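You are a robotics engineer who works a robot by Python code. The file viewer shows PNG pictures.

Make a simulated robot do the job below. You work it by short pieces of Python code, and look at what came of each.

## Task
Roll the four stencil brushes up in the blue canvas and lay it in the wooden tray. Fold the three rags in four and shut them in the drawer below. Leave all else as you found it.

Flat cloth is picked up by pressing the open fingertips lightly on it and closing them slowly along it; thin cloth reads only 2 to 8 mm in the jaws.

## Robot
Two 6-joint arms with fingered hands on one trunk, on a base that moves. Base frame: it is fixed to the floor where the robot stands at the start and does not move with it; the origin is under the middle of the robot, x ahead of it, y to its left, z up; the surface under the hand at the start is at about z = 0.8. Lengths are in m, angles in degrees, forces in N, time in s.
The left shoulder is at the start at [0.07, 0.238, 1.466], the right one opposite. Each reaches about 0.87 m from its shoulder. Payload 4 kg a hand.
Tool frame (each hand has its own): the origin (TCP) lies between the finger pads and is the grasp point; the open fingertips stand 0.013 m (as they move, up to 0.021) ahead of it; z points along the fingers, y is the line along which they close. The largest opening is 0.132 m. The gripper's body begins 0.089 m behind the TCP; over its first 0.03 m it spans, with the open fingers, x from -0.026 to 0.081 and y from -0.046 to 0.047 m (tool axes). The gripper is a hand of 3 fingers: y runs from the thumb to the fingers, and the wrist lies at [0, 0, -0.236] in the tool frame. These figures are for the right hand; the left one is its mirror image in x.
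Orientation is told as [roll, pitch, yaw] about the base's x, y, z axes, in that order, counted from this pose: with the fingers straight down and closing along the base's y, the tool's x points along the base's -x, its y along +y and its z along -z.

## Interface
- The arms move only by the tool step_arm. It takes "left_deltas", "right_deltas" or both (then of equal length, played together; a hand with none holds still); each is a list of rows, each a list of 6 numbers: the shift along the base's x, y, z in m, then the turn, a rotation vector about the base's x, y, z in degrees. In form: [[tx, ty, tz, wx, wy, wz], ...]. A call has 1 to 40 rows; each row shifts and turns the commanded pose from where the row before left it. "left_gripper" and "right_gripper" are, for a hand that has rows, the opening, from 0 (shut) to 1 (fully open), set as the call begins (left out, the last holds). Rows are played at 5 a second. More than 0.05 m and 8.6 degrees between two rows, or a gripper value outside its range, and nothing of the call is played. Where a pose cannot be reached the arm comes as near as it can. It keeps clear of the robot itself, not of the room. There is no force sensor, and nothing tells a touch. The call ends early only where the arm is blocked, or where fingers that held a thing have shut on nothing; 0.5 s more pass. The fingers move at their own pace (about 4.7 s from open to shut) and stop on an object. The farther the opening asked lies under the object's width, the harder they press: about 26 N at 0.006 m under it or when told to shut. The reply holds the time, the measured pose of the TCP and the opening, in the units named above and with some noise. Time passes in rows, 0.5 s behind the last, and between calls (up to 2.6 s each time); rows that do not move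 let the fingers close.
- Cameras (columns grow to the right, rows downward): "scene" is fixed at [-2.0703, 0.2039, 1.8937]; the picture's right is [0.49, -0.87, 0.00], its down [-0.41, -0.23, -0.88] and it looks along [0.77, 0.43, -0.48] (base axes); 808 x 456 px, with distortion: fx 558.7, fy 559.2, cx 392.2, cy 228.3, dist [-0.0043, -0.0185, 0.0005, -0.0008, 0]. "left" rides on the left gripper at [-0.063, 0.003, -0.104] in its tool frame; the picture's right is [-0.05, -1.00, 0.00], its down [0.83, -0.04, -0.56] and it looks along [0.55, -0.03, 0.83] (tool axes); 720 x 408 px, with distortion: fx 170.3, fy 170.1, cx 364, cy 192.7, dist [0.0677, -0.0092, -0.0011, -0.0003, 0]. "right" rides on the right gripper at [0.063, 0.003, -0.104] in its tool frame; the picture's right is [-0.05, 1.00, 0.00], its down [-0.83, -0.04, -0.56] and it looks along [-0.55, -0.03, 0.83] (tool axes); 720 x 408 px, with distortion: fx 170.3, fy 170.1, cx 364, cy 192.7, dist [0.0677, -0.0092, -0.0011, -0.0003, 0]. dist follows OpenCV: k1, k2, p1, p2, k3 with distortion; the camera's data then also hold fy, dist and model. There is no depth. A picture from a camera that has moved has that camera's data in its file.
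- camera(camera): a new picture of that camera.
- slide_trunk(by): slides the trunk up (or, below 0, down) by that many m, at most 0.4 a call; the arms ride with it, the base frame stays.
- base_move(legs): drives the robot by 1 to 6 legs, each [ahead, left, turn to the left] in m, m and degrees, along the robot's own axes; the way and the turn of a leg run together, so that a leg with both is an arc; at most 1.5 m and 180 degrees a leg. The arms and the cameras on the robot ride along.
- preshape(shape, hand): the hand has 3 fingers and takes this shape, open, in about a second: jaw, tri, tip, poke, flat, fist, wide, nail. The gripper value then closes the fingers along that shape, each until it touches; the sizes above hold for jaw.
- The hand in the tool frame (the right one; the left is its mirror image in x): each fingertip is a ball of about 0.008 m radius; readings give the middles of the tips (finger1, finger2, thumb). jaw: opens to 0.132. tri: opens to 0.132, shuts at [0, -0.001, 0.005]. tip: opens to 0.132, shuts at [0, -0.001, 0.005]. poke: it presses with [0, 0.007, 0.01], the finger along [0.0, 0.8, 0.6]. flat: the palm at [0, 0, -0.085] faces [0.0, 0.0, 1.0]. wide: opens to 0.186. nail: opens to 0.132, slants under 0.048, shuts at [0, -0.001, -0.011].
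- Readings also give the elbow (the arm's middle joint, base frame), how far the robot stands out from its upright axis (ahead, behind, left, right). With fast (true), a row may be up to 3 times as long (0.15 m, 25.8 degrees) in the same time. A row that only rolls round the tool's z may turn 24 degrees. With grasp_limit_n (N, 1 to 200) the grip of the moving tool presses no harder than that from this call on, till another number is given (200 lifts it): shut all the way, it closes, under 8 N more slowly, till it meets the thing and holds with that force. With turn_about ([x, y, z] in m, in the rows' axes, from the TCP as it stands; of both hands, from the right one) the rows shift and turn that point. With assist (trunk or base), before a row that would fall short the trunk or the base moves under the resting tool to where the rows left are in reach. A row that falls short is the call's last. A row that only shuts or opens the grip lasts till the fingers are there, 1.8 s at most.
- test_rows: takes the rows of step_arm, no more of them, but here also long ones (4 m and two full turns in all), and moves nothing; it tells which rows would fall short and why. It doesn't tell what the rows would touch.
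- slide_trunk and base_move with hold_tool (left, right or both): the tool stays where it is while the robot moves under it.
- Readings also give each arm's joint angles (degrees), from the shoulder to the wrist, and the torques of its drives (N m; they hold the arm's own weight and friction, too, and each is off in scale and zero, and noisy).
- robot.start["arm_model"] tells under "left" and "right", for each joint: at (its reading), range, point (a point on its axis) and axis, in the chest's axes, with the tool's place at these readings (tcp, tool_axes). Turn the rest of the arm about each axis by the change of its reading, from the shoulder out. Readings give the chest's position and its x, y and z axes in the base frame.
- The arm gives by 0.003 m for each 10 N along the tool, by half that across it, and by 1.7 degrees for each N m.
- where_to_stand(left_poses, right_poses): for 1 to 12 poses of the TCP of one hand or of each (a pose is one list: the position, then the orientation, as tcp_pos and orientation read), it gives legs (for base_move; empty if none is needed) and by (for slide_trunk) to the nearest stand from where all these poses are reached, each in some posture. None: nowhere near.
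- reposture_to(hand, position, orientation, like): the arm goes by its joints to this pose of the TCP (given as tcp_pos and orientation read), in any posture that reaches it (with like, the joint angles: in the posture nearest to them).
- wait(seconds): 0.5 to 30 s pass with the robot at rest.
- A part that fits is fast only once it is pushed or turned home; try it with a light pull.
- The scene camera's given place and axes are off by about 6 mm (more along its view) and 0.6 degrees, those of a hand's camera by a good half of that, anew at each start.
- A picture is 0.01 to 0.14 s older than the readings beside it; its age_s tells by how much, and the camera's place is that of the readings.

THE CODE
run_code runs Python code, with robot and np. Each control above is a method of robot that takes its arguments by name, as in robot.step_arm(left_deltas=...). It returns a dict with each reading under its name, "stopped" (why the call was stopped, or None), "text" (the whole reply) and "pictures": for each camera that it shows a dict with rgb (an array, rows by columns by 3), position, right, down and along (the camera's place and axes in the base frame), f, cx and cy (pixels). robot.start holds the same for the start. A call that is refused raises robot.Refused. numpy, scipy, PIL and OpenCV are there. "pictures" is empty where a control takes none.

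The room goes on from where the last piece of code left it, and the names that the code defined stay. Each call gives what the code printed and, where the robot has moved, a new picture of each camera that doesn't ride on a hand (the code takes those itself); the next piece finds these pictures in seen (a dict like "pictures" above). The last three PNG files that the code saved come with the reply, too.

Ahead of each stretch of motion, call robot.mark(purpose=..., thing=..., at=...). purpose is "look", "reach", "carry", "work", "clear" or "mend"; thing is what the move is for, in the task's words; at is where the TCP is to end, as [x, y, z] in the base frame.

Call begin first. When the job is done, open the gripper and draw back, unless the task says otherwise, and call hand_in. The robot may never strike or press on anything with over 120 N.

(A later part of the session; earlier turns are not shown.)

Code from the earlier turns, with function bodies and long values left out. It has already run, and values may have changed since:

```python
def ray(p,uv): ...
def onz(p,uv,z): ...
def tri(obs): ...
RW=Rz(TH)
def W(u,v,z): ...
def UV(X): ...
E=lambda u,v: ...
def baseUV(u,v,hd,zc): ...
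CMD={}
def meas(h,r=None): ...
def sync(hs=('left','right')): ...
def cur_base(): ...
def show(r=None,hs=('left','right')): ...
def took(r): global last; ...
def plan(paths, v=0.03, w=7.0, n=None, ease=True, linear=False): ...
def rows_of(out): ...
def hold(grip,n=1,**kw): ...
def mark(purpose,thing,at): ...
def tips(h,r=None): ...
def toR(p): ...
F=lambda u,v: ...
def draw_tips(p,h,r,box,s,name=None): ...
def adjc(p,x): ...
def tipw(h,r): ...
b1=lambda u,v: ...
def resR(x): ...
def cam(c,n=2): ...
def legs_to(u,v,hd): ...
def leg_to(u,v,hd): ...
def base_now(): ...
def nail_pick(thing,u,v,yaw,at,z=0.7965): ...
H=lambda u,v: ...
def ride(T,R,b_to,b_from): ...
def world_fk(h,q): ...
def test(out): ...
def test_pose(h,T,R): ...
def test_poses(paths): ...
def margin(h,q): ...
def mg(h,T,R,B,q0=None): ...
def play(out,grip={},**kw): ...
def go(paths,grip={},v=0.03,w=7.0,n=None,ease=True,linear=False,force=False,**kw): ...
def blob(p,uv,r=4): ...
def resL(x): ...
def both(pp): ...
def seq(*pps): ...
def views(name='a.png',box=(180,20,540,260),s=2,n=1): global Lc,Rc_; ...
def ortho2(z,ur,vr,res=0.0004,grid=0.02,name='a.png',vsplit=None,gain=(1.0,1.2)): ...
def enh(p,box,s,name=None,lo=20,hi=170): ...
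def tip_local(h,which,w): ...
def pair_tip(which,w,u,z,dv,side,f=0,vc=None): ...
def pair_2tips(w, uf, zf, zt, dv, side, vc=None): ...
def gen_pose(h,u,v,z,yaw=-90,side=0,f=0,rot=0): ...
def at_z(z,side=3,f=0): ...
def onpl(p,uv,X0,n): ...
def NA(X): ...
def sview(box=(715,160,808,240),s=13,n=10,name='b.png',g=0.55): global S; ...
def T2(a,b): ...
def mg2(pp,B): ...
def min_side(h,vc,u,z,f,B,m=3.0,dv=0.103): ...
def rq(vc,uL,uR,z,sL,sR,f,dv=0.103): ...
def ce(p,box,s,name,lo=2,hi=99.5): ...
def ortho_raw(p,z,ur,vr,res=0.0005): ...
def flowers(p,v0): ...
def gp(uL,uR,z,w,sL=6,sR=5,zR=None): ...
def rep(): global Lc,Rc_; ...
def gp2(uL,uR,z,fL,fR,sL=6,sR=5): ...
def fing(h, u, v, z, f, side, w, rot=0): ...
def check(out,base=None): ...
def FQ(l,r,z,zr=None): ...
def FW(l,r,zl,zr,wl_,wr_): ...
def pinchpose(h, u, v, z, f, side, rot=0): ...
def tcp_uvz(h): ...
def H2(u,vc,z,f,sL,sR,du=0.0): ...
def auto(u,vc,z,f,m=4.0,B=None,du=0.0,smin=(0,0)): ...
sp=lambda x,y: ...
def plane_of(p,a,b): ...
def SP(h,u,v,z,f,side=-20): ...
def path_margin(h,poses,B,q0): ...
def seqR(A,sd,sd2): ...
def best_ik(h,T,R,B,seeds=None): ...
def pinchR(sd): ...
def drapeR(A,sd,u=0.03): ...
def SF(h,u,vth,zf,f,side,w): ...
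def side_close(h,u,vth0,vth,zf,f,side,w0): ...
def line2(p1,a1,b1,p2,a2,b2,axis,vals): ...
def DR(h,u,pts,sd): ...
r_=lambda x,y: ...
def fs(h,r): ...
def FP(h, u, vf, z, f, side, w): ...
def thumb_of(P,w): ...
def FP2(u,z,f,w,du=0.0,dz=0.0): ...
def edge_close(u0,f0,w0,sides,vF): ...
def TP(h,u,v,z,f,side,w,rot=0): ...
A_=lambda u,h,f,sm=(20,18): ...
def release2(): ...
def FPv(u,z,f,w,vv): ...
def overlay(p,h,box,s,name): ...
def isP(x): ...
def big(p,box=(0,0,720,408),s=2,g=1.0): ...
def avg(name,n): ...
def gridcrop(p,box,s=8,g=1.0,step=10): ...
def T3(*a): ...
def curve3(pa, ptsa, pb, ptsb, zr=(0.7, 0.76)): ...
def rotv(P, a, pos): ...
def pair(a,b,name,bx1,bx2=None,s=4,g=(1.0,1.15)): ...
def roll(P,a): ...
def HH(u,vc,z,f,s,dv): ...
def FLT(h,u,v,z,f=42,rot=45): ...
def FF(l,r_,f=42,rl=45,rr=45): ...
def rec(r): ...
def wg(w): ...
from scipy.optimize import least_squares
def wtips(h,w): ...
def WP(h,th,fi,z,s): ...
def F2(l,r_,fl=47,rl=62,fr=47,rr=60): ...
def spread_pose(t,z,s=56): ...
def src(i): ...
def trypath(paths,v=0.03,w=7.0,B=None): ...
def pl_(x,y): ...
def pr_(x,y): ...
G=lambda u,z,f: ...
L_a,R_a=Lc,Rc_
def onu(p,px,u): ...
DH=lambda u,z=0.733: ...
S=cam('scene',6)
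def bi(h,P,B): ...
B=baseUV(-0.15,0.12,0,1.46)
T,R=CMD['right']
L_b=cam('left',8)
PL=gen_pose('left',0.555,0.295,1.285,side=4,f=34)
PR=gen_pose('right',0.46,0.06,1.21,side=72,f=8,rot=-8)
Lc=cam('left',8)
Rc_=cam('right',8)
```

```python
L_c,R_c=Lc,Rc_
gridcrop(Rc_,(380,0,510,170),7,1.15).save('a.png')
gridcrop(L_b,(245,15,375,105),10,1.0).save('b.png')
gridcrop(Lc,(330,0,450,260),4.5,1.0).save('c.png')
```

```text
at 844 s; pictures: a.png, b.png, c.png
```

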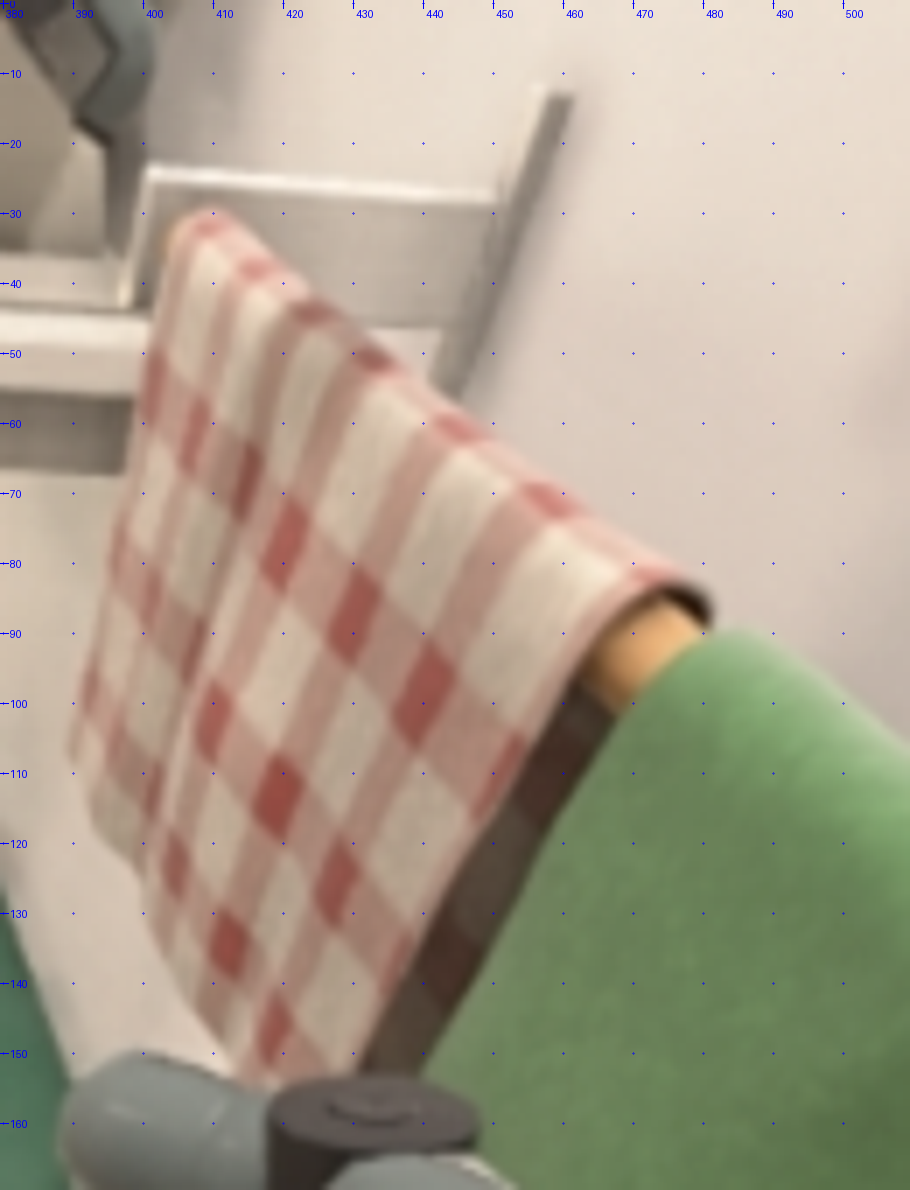

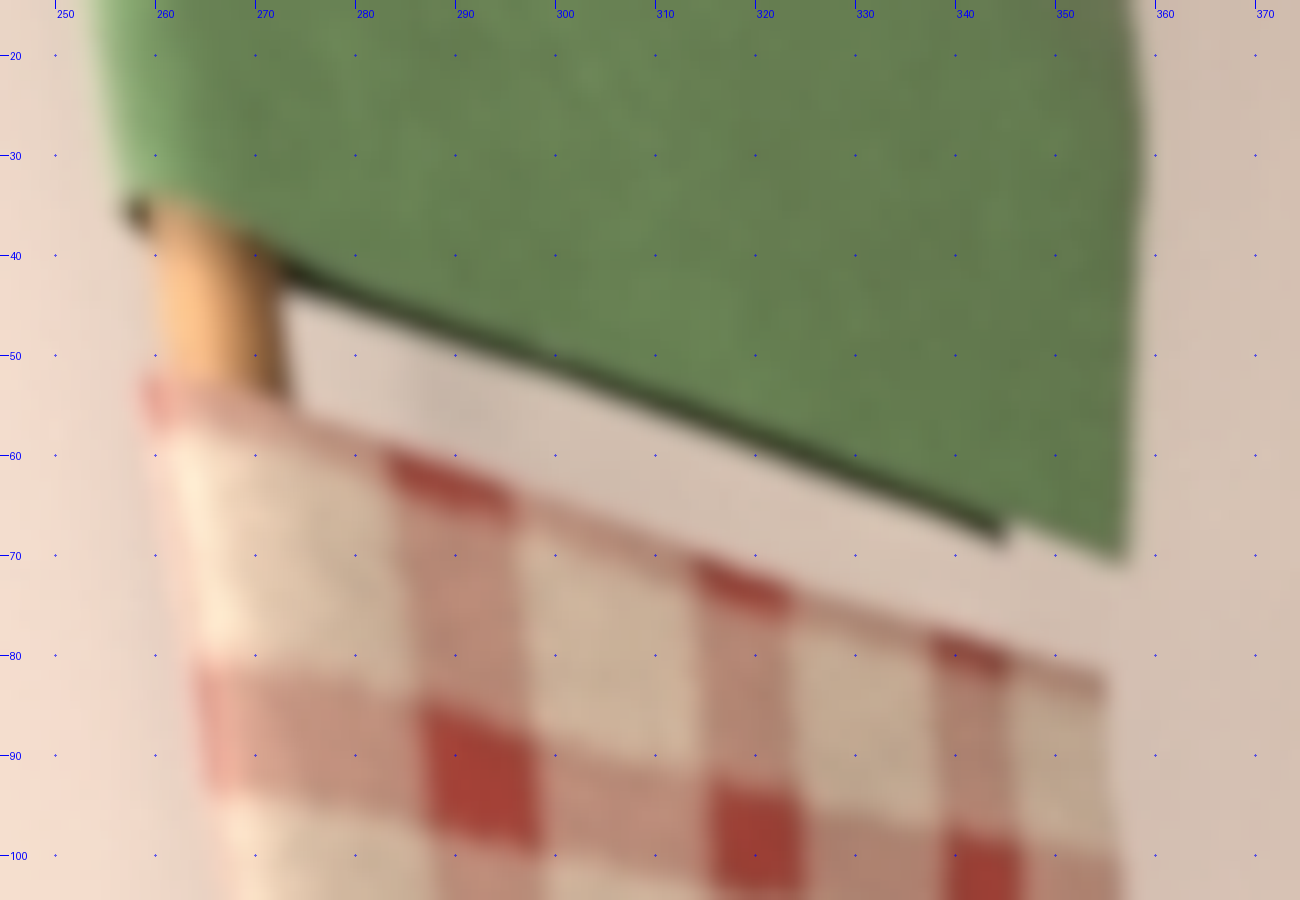

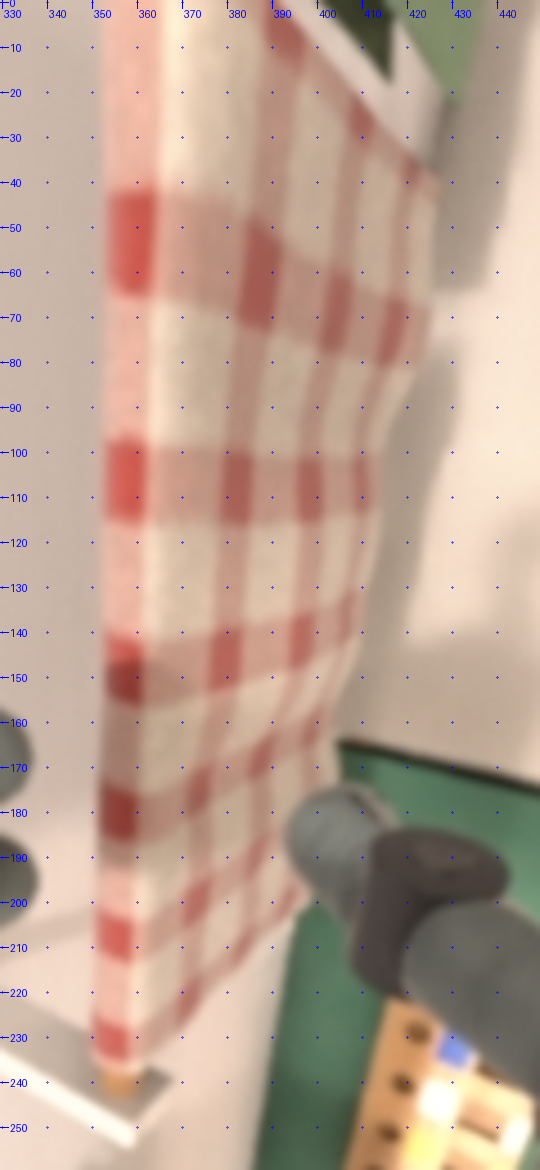

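```python
def sd_line(p,px,uz):
    # signed distance of the ray from the line along v through (u,z)
    o=UV(p['position']); d=RW.T@ray(p,px); n=np.array([d[2],-d[0]]); n/=np.linalg.norm(n)
    return (np.array(uz)-o[[0,2]])@n
obs=[(L_b,(259.8,45)),(L_b,(272.8,48)),(L_a,(166.8,21)),(L_a,(178.3,25)),(R_c,(478,89.3)),(R_c,(465,98.3)),(L_c,(351.5,239)),(L_c,(360,239.5)),(L_a,(188.5,177)),(L_a,(198.7,177))]
f_=lambda x:[abs(sd_line(p,px,x[:2]))-x[2] for p,px in obs]
s_=least_squares(f_,[0.60,1.222,0.008],x_scale=0.001); print(s_.x.round(4),(1000*s_.fun).round(1))
print('cloth outline dist',[round(abs(sd_line(L_c,px,s_.x[:2])),4) for px in ((352.3,100),(352,150),(351,200))],[round(abs(sd_line(L_b,px,s_.x[:2])),4) for px in ((259,55),(263.5,85),(256,30))],[round(abs(sd_line(R_c,px,s_.x[:2])),4) for px in ((450,60),(470,77),(430,45))])
print('green front corner',T3((L_b,(357.3,71)),(L_c,(430.5,22)),(L_a,(264,49.5))))
print('green back corner',T3((L_b,(345,69)),(L_c,(416.3,18.5)),(L_a,(256,49.5))))
print('red front BR',T3((L_b,(355,82)),(L_c,(427,39)),(L_a,(262.5,58))))
print('wall plate',T3((R_c,(450.5,28.5)),(S,(658.5,79.5))), [UV(onpl(R_c,px,W(0,0.432,0),RW@np.array([0,1.,0]))).round(3).tolist() for px in ((401,23.5),(450.5,28),(461,13),(398,43))])
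for px in ((357.5,53),(357,106),(356.5,147),(356,181),(355,208),(354.5,231)): print(UV(onz(L_c,px,s_.x[1]+0.010)).round(4))
```

```text
[0.6041 1.2226 0.0065] [ 0.6  0.3  0.2 -0.6 -1.   0.7  0.3 -0.8  0.1  0.2]
cloth outline dist [np.float64(0.0093), np.float64(0.0088), np.float64(0.0088)] [np.float64(0.0096), np.float64(0.0097), np.float64(0.0088)] [np.float64(0.0103), np.float64(0.0093), np.float64(0.0096)]
green front corner (array([0.5982, 0.1651, 1.0923]), [[-1.0, 0.2], [0.3, 1.0], [0.5, -0.6]])
green back corner (array([0.6109, 0.1636, 1.1075]), [[-0.4, 0.6], [0.1, 0.1], [0.2, -0.6]])
red front BR (array([0.5975, 0.181 , 1.0962]), [[-0.7, 0.1], [-0.2, 1.5], [0.3, -0.9]])
wall plate (array([0.6964, 0.436 , 1.233 ]), [[-0.3, 0.6], [0.0, -0.2]]) [[0.59, 0.432, 1.236], [0.694, 0.432, 1.235], [0.704, 0.432, 1.255], [0.591, 0.432, 1.209]]
[0.6037 0.2127 1.2326]
[0.6027 0.2489 1.2326]
[0.6019 0.2856 1.2326]
[0.601  0.324  1.2326]
[0.6011 0.3614 1.2326]
[0.6005 0.399  1.2326]
at 844 s; pictures: none, as the robot has not moved
```

```python
ZR=1.2226
def RP(h,ur,v,d,f=30,side=2):
    # fingertip centres d beyond the rail's axis, along the fingers
    _,R=gen_pose(h,0,0,0,side=side,f=f); return (W(ur,v,ZR)+(d-0.005)*R[:,2],R)
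ur,vr=0.6025,0.293
r=go({'left':[RP('left',ur,vr,-0.035),RP('left',ur,vr,0.005)]},{'left':0.034},v=0.013); print(tips('left'))
Lc=cam('left',6); Rc_=cam('right',6)
gridcrop(Lc,(290,90,440,250),6,1.0).save('a.png'); gridcrop(Rc_,(380,0,510,130),7,1.15).save('b.png')
```

```text
check left rows 9 min margin 10.5 at 0 worst err 0.0000 q end [ 53.  -7.   0.  66.  -4. -90.   3.]
t 846.4 stopped None base [-0.1383, 0.1319, -4.3] chest z 1.46
left uvz [0.6019 0.2924 1.2242] err mm [-0.6 -0.6  1.6] rot err [ 0.  0. -0.] w 0.0342 q [53.0, -7.1, 0.0, 68.2, -4.6, -91.0, 2.7] tq [18.22, -1.31, 0.33, 5.67, 0.03, 0.31, 0.1]
[[0.6261 0.2798 1.2327]
 [0.6265 0.3043 1.2319]
 [0.5814 0.2922 1.2084]]
at 846 s; pictures: scene, a.png, b.png
```

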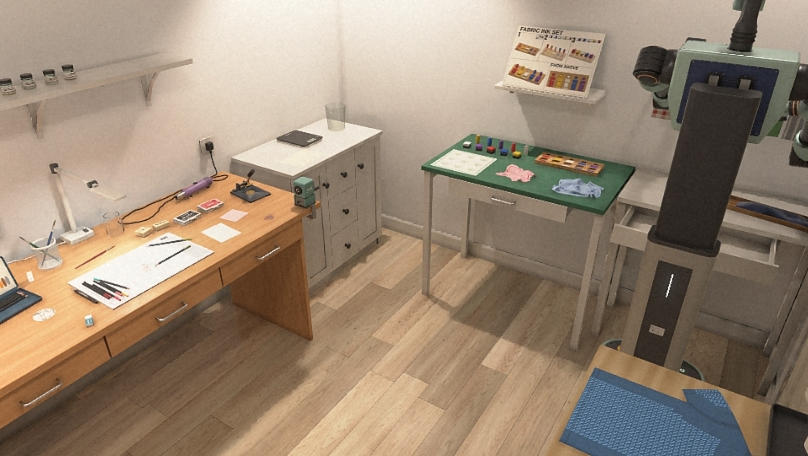

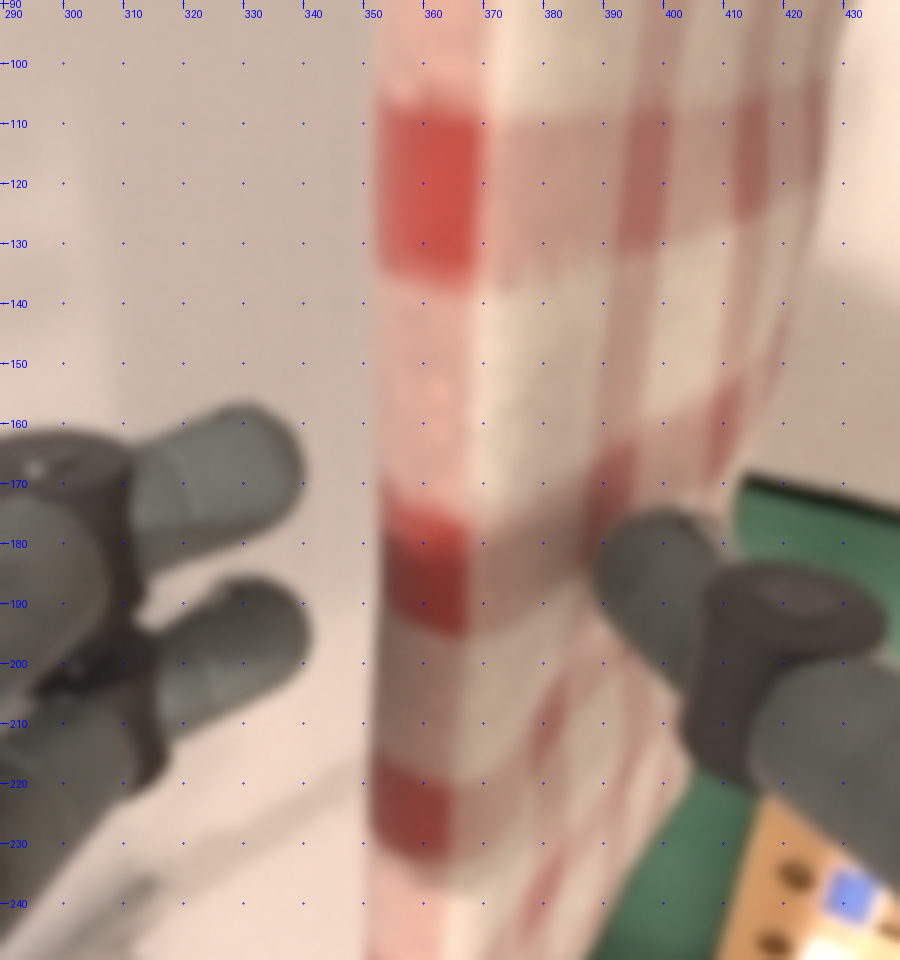

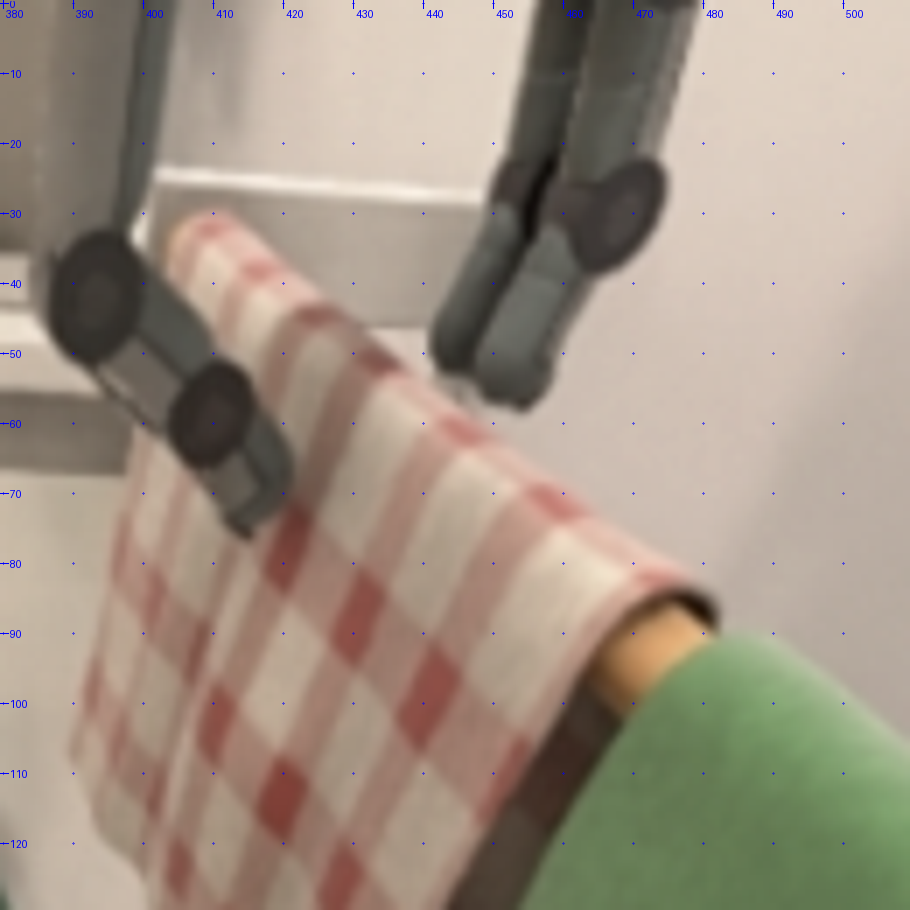

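```python
r=play({'left':[RP('left',ur,vr,0.007)]*2},{'left':0.0},grasp_limit_n=8); show(r,['left']); print(tips('left'))
La1=cam('left',4); Ra1=cam('right',4)
mark('work','red checked rag',W(0.59,0.293,1.37))
r=play({'left':[RP('left',ur,vr,d) for d in (0.004,0.001,-0.002,-0.005,-0.008)]}); show(r,['left']); print(tips('left'))
Lc=cam('left',4); Rc_=cam('right',4)
pair(La1,Lc,'a.png',(300,100,430,240),s=6,g=(1,1)); pair(Ra1,Rc_,'b.png',(380,0,510,130),s=6,g=(1.15,1.15))
```

```text
t 847.3 stopped None base [-0.1383, 0.1319, -4.3] chest z 1.46
left uvz [0.6028 0.2927 1.2224] err mm [-0.7 -0.2  1.5] rot err [ 0.  0. -0.] w 0.016 q [53.1, -7.0, 0.0, 67.7, -4.5, -90.7, 2.8] tq [18.42, -1.2, 0.37, 5.92, 0.09, 0.5, 0.1]
[[0.6205 0.2805 1.2267]
 [0.62   0.3044 1.2257]
 [0.5917 0.2918 1.2105]]
t 849.3 stopped None base [-0.1383, 0.1319, -4.3] chest z 1.46
left uvz [0.5951 0.2928 1.2358] err mm [-0.9 -0.6  1.9] rot err [ 0.  0. -0.] w 0.0073 q [52.9, -7.2, 0.0, 70.6, -4.8, -93.4, 2.6] tq [17.14, -1.35, 0.34, 4.57, 0.07, 0.14, 0.09]
[[0.6028 0.2805 1.2361]
 [0.6024 0.3041 1.2364]
 [0.5881 0.2926 1.2291]]
at 850 s; pictures: scene, a.png, b.png
```

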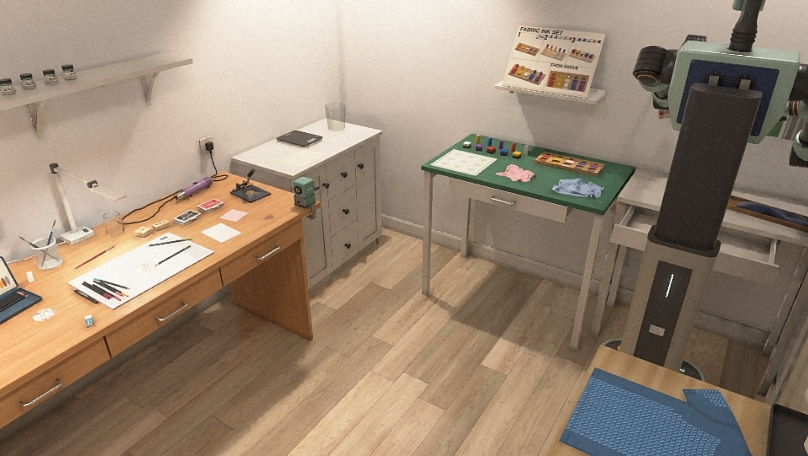

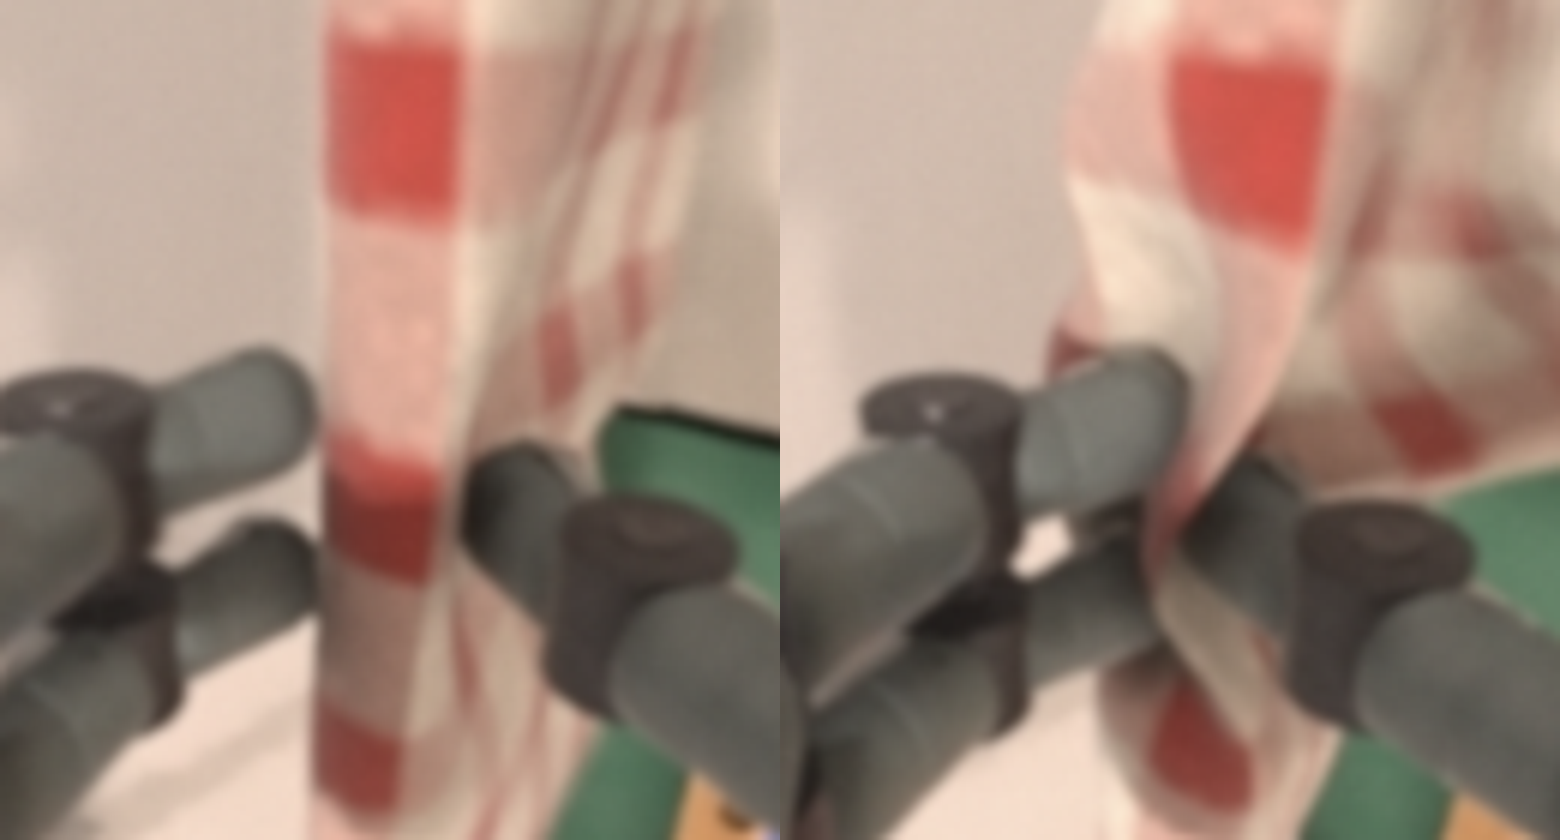

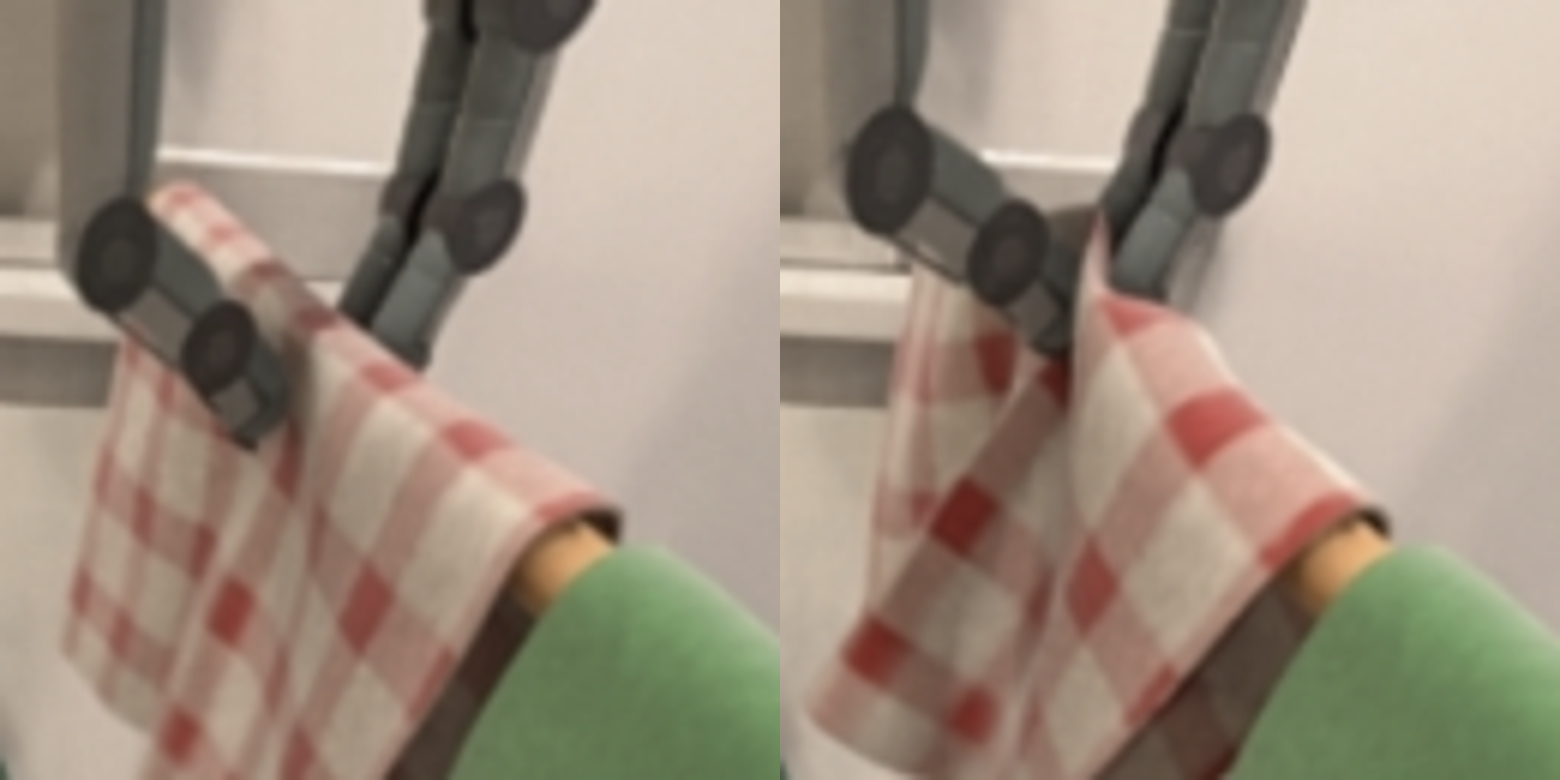

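```python
B=cur_base()
for sd in (4,10,16):
    print('L corner',sd,bi('left',RP('left',0.6035,0.198,0.005,side=sd),B))
for sd in (25,35,45):
    print('L up',sd,bi('left',gen_pose('left',0.57,0.235,1.40,side=sd,f=32),B), bi('left',gen_pose('left',0.53,0.235,1.36,side=sd,f=32),B))
for sd in (70,82):
    print('R hem',sd,bi('right',gen_pose('right',0.57,0.215,1.285,side=sd,f=10,rot=-10),B),bi('right',gen_pose('right',0.53,0.215,1.245,side=sd,f=10,rot=-10),B))
Bd=baseUV(-0.15,0.0,0,1.42)
for u,h,f in ((0.175,0.24,20),(0.283,0.11,20),(0.19,0.025,15)):
    print((u,h),[[bi(hh,gen_pose(hh,u,v,0.707+h,side=s,f=f),Bd)[0] for s in ss] for hh,v,ss in (('left',-0.002,(45,52,60)),('right',-0.108,(18,24,32)))])
gridcrop(Lc,(200,120,540,330),4,1.0).save('a.png'); gridcrop(Rc_,(380,0,480,80),10,1.15).save('b.png')
```

```text
L corner 4 (1.5, [56, -17, 0, 60, -11, -86, 8])
L corner 10 (4.1, [55, -14, 0, 61, -3, -86, 6])
L corner 16 (6.9, [55, -11, 0, 62, 6, -86, 4])
L up 25 (9.6, [67, -3, 0, 73, 23, -105, 8]) (5.7, [56, -4, 0, 88, 23, -109, 10])
L up 35 (13.0, [66, 2, 0, 70, 37, -102, 8]) (10.1, [55, 2, 0, 85, 38, -105, 11])
L up 45 (16.7, [65, 5, 0, 66, 50, -98, 5]) (14.9, [54, 6, 0, 81, 52, -100, 9])
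R hem 70 (9.3, [59, -12, 0, 44, 59, -74, 10]) (6.9, [46, -13, 0, 59, 55, -77, 12])
R hem 82 (11.2, [59, -10, 0, 34, 75, -71, -3]) (9.1, [46, -11, 0, 52, 72, -73, 1])
(0.175, 0.24) [[-11.7, -4.5, 1.5], [-99.0, -1.8, 10.0]]
(0.283, 0.11) [[0.0, 3.0, 5.7], [2.2, 6.2, 11.0]]
(0.19, 0.025) [[1.2, 3.8, 6.1], [3.4, 6.9, 11.1]]
at 850 s; pictures: a.png, b.png
```

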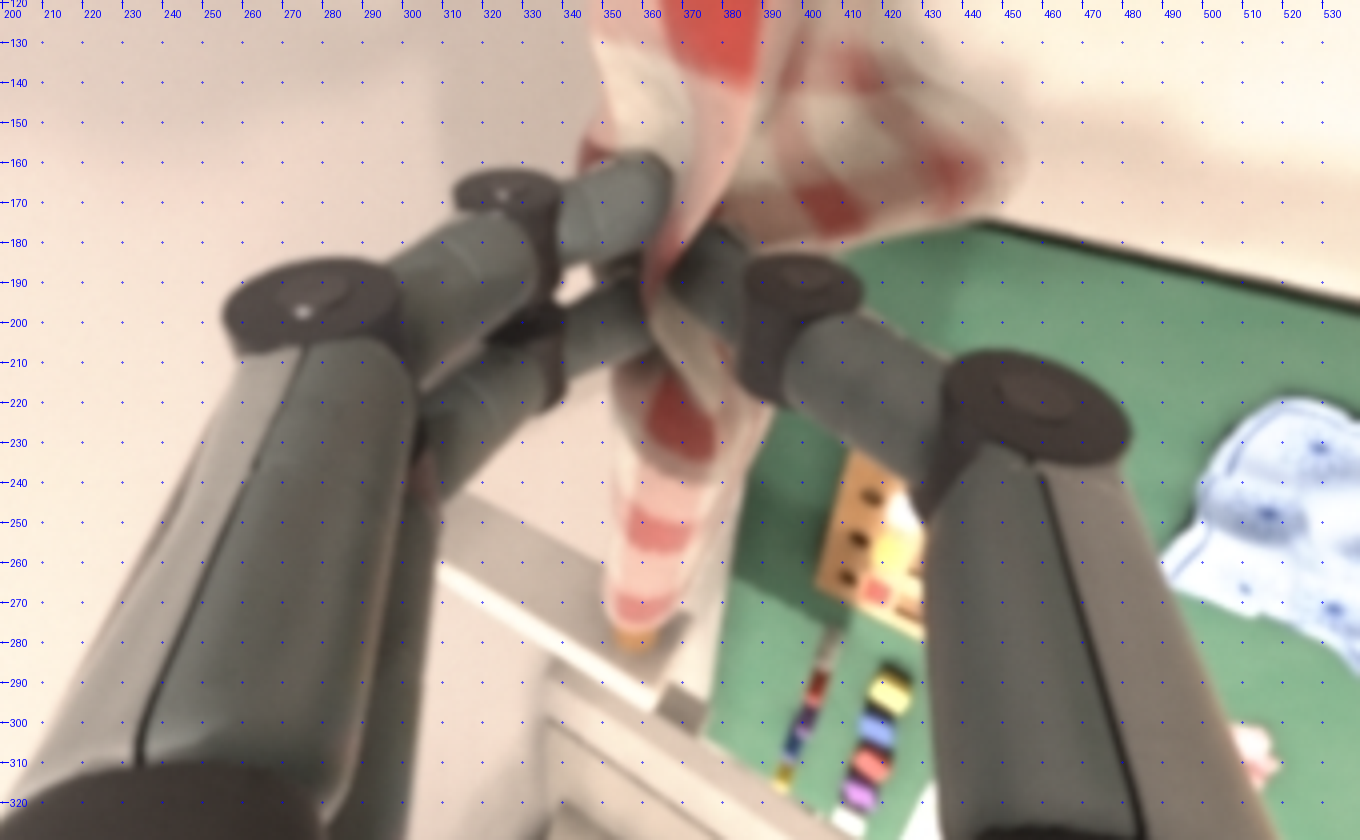

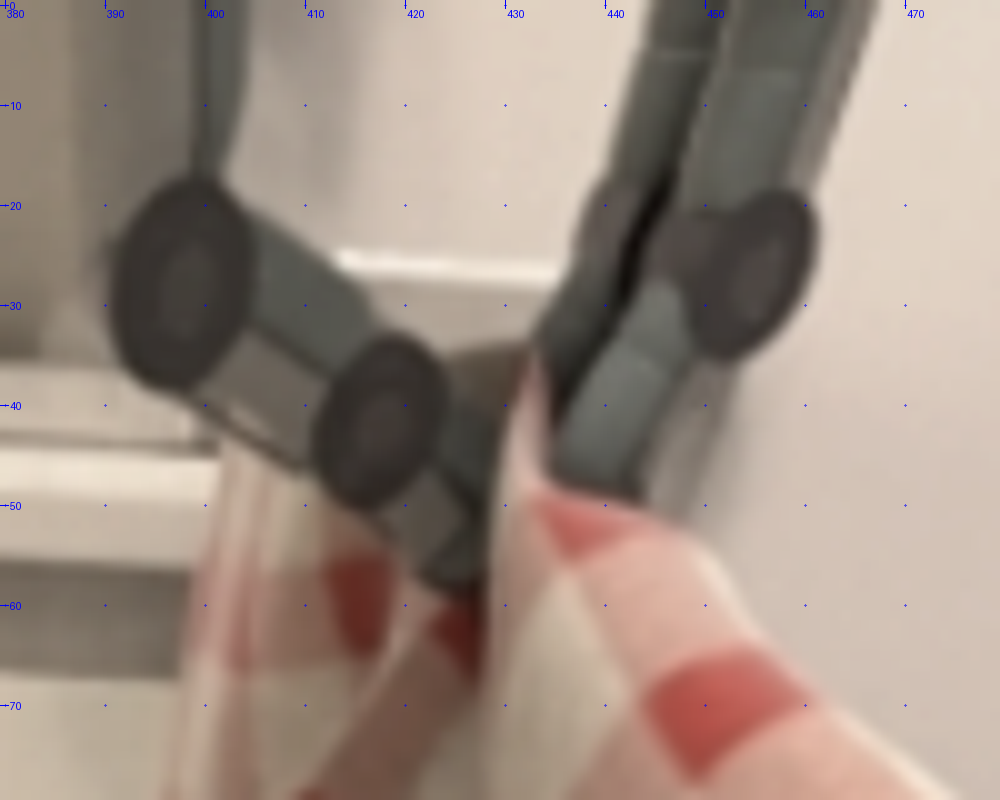

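```python
T,R=meas('left')
for nm,a,b in (('thumb distal',(398,190),(417.5,42)),('thumb mid',(448,218),(397.7,28)),('finger distal',(325,168),(455,27.5))):
    X,e=tri([(Lc,a),(Rc_,b)]); print(nm,(R.T@(X-T)).round(4),np.round(e,1).tolist())
for nm,a,x0 in (('finger distal',(325,168),-0.023),('finger mid',(277,194),-0.0245),('thumb mid',(448,218),-0.013)):
    X=onpl(Lc,a,T+R@np.array([x0,0,0]),R[:,0]); print(nm,(R.T@(X-T)).round(4))
for bu in (-0.25,-0.29):
  for zc in (1.38,1.44):
    Bd=baseUV(bu,-0.01,0,zc)
    print(bu,zc,[[[bi(hh,gen_pose(hh,u,v,0.707+h,side=s,f=f),Bd)[0] for s in ss] for hh,v,ss in (('left',-0.002,(50,56)),('right',-0.108,(26,32)))] for u,h,f in ((0.175,0.24,20),(0.283,0.11,20),(0.19,0.025,15))])
```

```text
thumb distal [-0.0098 -0.0198 -0.018 ] [[1.2, 0.9], [0.6, 0.1]]
thumb mid [-0.0095 -0.0404 -0.0424] [[4.5, 3.9], [1.6, 1.1]]
finger distal [-0.0195  0.0239 -0.0124] [[-0.1, -0.0], [-0.1, 0.0]]
finger distal [-0.023   0.0223 -0.0195]
finger mid [-0.0245  0.035  -0.0472]
thumb mid [-0.013  -0.0367 -0.0438]
-0.25 1.38 [[[-1.6, 2.4], [0.5, 7.4]], [[4.2, 6.0], [6.7, 9.8]], [[4.4, 6.2], [6.9, 9.9]]]
-0.25 1.44 [[[0.5, 3.8], [2.8, 8.3]], [[7.8, -99.0], [7.5, 10.1]], [[-99.0, -99.0], [7.8, 10.2]]]
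-0.29 1.38 [[[-0.1, 3.4], [2.3, 8.1]], [[7.1, 11.1], [7.3, 10.0]], [[4.8, -99.0], [7.4, 10.0]]]
-0.29 1.44 [[[1.6, 4.4], [4.0, 8.7]], [[-99.0, -99.0], [8.4, 11.7]], [[-99.0, -99.0], [8.1, 10.3]]]
at 850 s; pictures: none, as the robot has not moved
```

```python
mark('mend','red checked rag: too soft to hold at the middle, take its end',W(0.6035,0.199,1.222))
r=play({'left':[RP('left',ur,vr,d) for d in (-0.008,-0.007,-0.006,-0.006)]},{'left':0.034}); show(r,['left'])
r=go({'left':[RP('left',ur,0.275,-0.032,side=4),RP('left',0.6035,0.205,-0.04,side=11)]},v=0.02)
took(robot.wait(seconds=0.5))
Lc=cam('left',4); Rc_=cam('right',4)
gridcrop(Lc,(290,40,450,270),4.5,1.0).save('a.png'); gridcrop(Rc_,(370,0,520,170),6,1.15).save('b.png')
```

```text
t 851.7 stopped None base [-0.1383, 0.1319, -4.3] chest z 1.46
left uvz [0.5961 0.2931 1.2335] err mm [-0.9 -0.3  1.4] rot err [ 0.  0. -0.] w 0.0336 q [52.8, -7.2, 0.0, 70.4, -4.7, -93.1, 2.6] tq [18.94, -0.99, 0.34, 5.15, 0.09, 0.44, 0.13]
check left rows 7 min margin 5.2 at 6 worst err 0.0000 q end [ 54. -13.   0.  71.  -1. -95.   5.]
t 853.6 stopped None base [-0.1383, 0.1319, -4.3] chest z 1.46
left uvz [0.5807 0.2121 1.2629] err mm [-0.7 -1.4  2. ] rot err [-0.2 -0.1  0.1] w 0.0336 q [53.6, -13.1, 0.0, 73.1, -1.0, -95.9, 5.3] tq [18.19, -1.83, 0.33, 4.9, 0.19, 0.32, 0.11]
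at 854 s; pictures: scene, a.png, b.png
```

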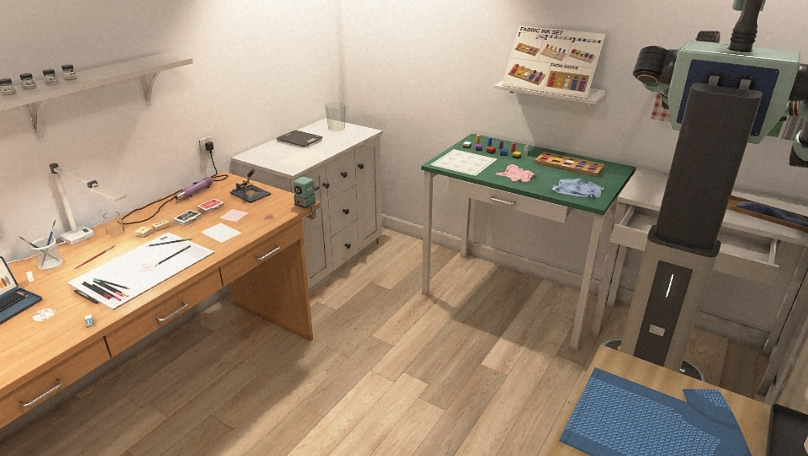

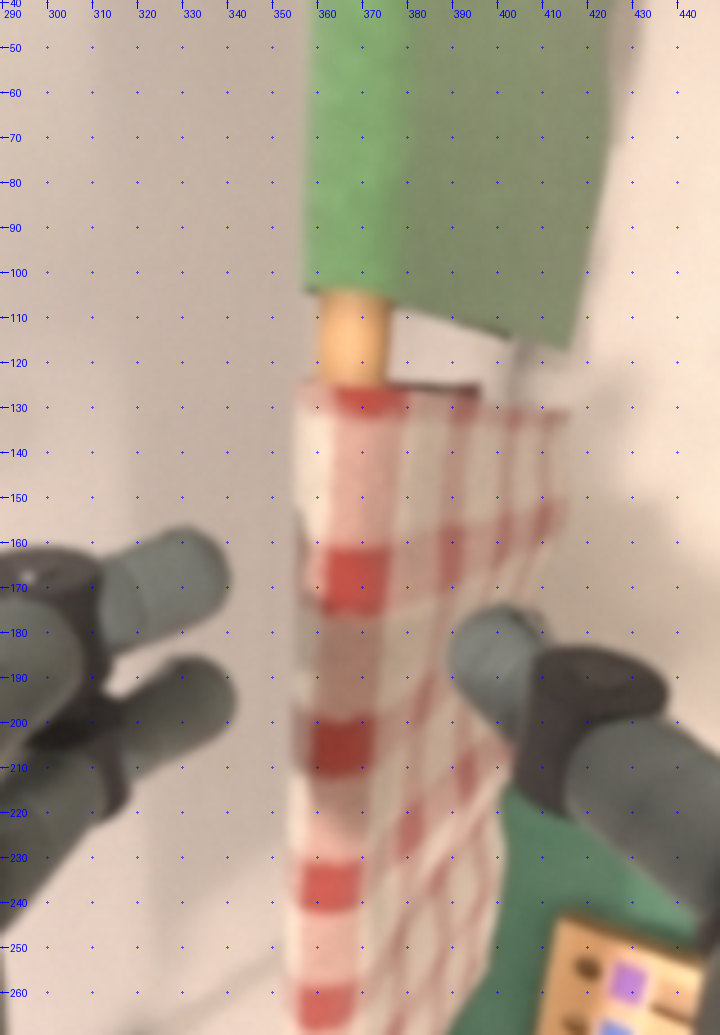

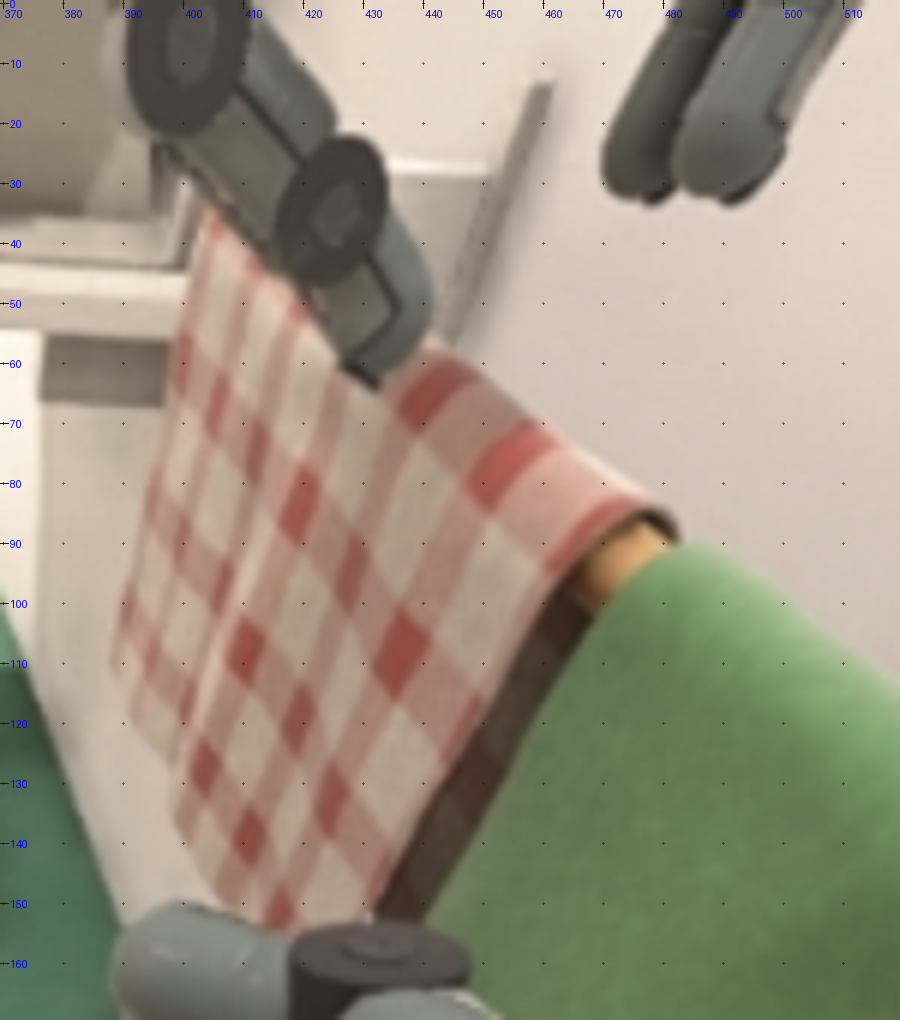

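```python
gridcrop(Lc,(345,95,430,150),14,1.0,5).save('a.png')
def onv(p,px,v): return UV(onpl(p,px,W(0,v,0),RW@np.array([0,1.,0])))
print('front corner',[onu(Lc,(416,131),u).round(4).tolist() for u in (0.590,0.594,0.598)])
print('back corner',[onu(Lc,(396,124.7),u).round(4).tolist() for u in (0.608,0.611,0.614)])
print('green',onu(Lc,(415.7,117.5),0.598).round(4),onu(Lc,(403,115),0.611).round(4))
print('edge on rail',UV(onz(Lc,(366,125),1.232)))
for nm,a,b,c in (('sq1',(389.5,162.5),(436.5,109),None),('sq2',(401.5,160),(423.5,133),None),('sq3',(410,156.5),(416,153),None)):
    print(nm,T3((Lc,a),(Rc_,b)))
print('before',T3((L_c,(387,61)),(R_c,(440.5,99))),T3((L_c,(404,69)),(R_c,(427.5,126))),T3((L_c,(417,74)),(R_c,(419,146))))
```

```text
front corner [[0.59, 0.1807, 1.1064], [0.594, 0.1813, 1.09], [0.598, 0.182, 1.0735]]
back corner [[0.608, 0.1736, 1.139], [0.611, 0.1738, 1.1306], [0.614, 0.1739, 1.1223]]
green [0.598  0.1637 1.0887] [0.611  0.1615 1.1075]
edge on rail [0.5994 0.1738 1.232 ]
sq1 (array([0.5925, 0.2105, 1.1876]), [[0.2, 0.1], [0.2, 0.0]])
sq2 (array([0.5913, 0.2145, 1.147 ]), [[0.6, 0.4], [0.5, 0.0]])
sq3 (array([0.5928, 0.2158, 1.1053]), [[-0.1, -0.0], [-0.1, -0.0]])
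before (array([0.5945, 0.2133, 1.1994]), [[-0.0, -0.0], [-0.0, 0.0]]) (array([0.594 , 0.215 , 1.1589]), [[0.4, 0.2], [0.4, -0.1]]) (array([0.5935, 0.2156, 1.1204]), [[-0.2, -0.1], [-0.2, 0.0]])
at 854 s; pictures: a.png
```

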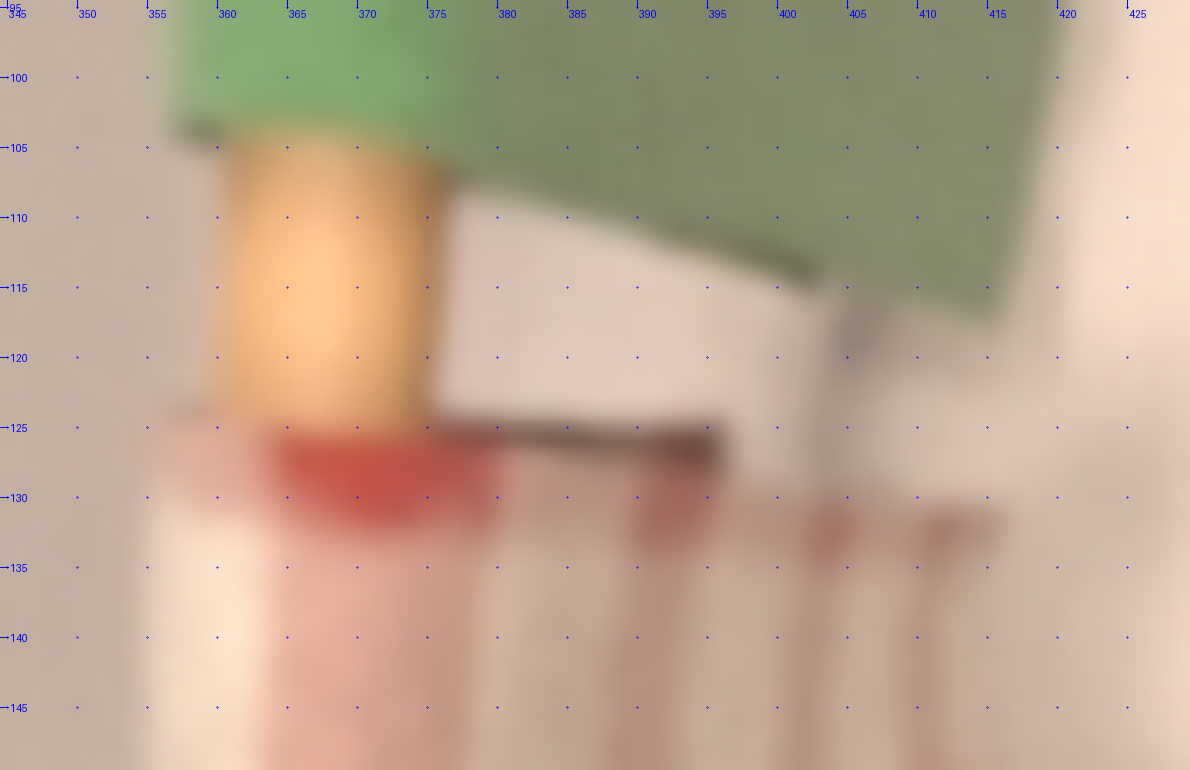

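```python
mark('reach','red checked rag',W(0.6035,0.193,1.222))
ur,vr=0.6035,0.194
fP=84
r=go({'left':[RP('left',ur,vr,-0.05,f=57,side=12),RP('left',ur,vr,-0.036,f=fP,side=12),RP('left',ur,vr,0.004,f=fP,side=12)]},v=0.014,w=6); print(tips('left'))
Lc=cam('left',4); Rc_=cam('right',4)
gridcrop(Lc,(290,70,450,250),5.5,1.0).save('a.png'); gridcrop(Rc_,(370,0,520,170),6,1.15).save('b.png')
```

```text
check left rows 14 min margin -11.3 at 7 worst err 0.0001 q end [ 21. -18.   0.  85.   9. -24. -24.]
Traceback (most recent call last):
  File "code347", line 4, in <module>
    r=go({'left':[RP('left',ur,vr,-0.05,f=57,side=12),RP('left',ur,vr,-0.036,f=fP,side=12),RP('left',ur,vr,0.004,f=fP,side=12)]},v=0.014,w=6); print(tips('left'))
  File "code41", line 22, in go
    out=plan(paths,v,w,n,ease,linear); check(out)
                                       ~~~~~^^^^^
  File "code110", line 10, in check
    if mmin<99: raise RuntimeError('margin too small')
                ^^^^^^^^^^^^^^^^^^^^^^^^^^^^^^^^^^^^^^
RuntimeError: margin too small
at 854 s; pictures: none, as the robot has not moved
```

```python
B=cur_base()
for f in (60,70,84):
    print(f,[[bi('left',RP('left',ur,vr,d,f=f,side=sd),B)[0] for d in (-0.03,0.004)] for sd in (16,22,28,34)])
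for bv,zc in ((0.08,1.46),(0.12,1.36)):
    B2=baseUV(-0.15,bv,0,zc)
    print(bv,zc,[[bi('left',RP('left',ur,vr,d,f=80,side=sd),B2)[0] for d in (-0.03,0.004)] for sd in (16,22,28)],'R',bi('right',gen_pose('right',0.57,0.215,1.285,side=78,f=10,rot=-10),B2))
```

```text
60 [[-3.5, -1.7], [1.9, 2.4], [7.0, 6.4], [11.6, 10.1]]
70 [[-6.3, -3.8], [-0.6, 0.5], [4.9, 4.8], [9.8, 8.8]]
84 [[-6.2, -5.0], [-1.2, -0.7], [3.4, 3.5], [8.2, 7.6]]
0.08 1.46 [[0.7, 1.4], [5.7, 5.7], [10.5, 9.8]] R (7.1, [63, -14, 0, 29, 70, -67, -2])
0.12 1.36 [[-7.0, -4.3], [-0.5, 0.5], [5.6, 5.1]] R (10.1, [65, -11, 0, 45, 66, -76, 14])
at 854 s; pictures: none, as the robot has not moved
```

```python
fP,sP=80,28
r=go({'left':[RP('left',ur,vr,-0.05,f=55,side=22),RP('left',ur,vr,-0.036,f=fP,side=sP),RP('left',ur,vr,0.005,f=fP,side=sP)]},v=0.014,w=6); print(tips('left'))
Lc=cam('left',4); Rc_=cam('right',4)
gridcrop(Lc,(290,70,450,250),5.5,1.0).save('a.png'); gridcrop(Rc_,(370,0,520,170),6,1.15).save('b.png')
```

```text
check left rows 14 min margin 2.8 at 7 worst err 0.0001 q end [ 26.  -8.   0.  82.  40. -38. -40.]
t 857.1 stopped None base [-0.1383, 0.1319, -4.3] chest z 1.46
left uvz [0.6031 0.1935 1.2248] err mm [-0.4 -0.5  2.2] rot err [-0.3 -0.  -0. ] w 0.0339 q [25.6, -7.9, 0.0, 83.5, 39.3, -38.7, -39.3] tq [13.87, -2.33, 0.28, 6.32, 0.4, 0.51, 0.16]
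[[0.6064 0.1806 1.2494]
 [0.6176 0.2017 1.2479]
 [0.6018 0.1914 1.1979]]
at 858 s; pictures: scene, a.png, b.png
```

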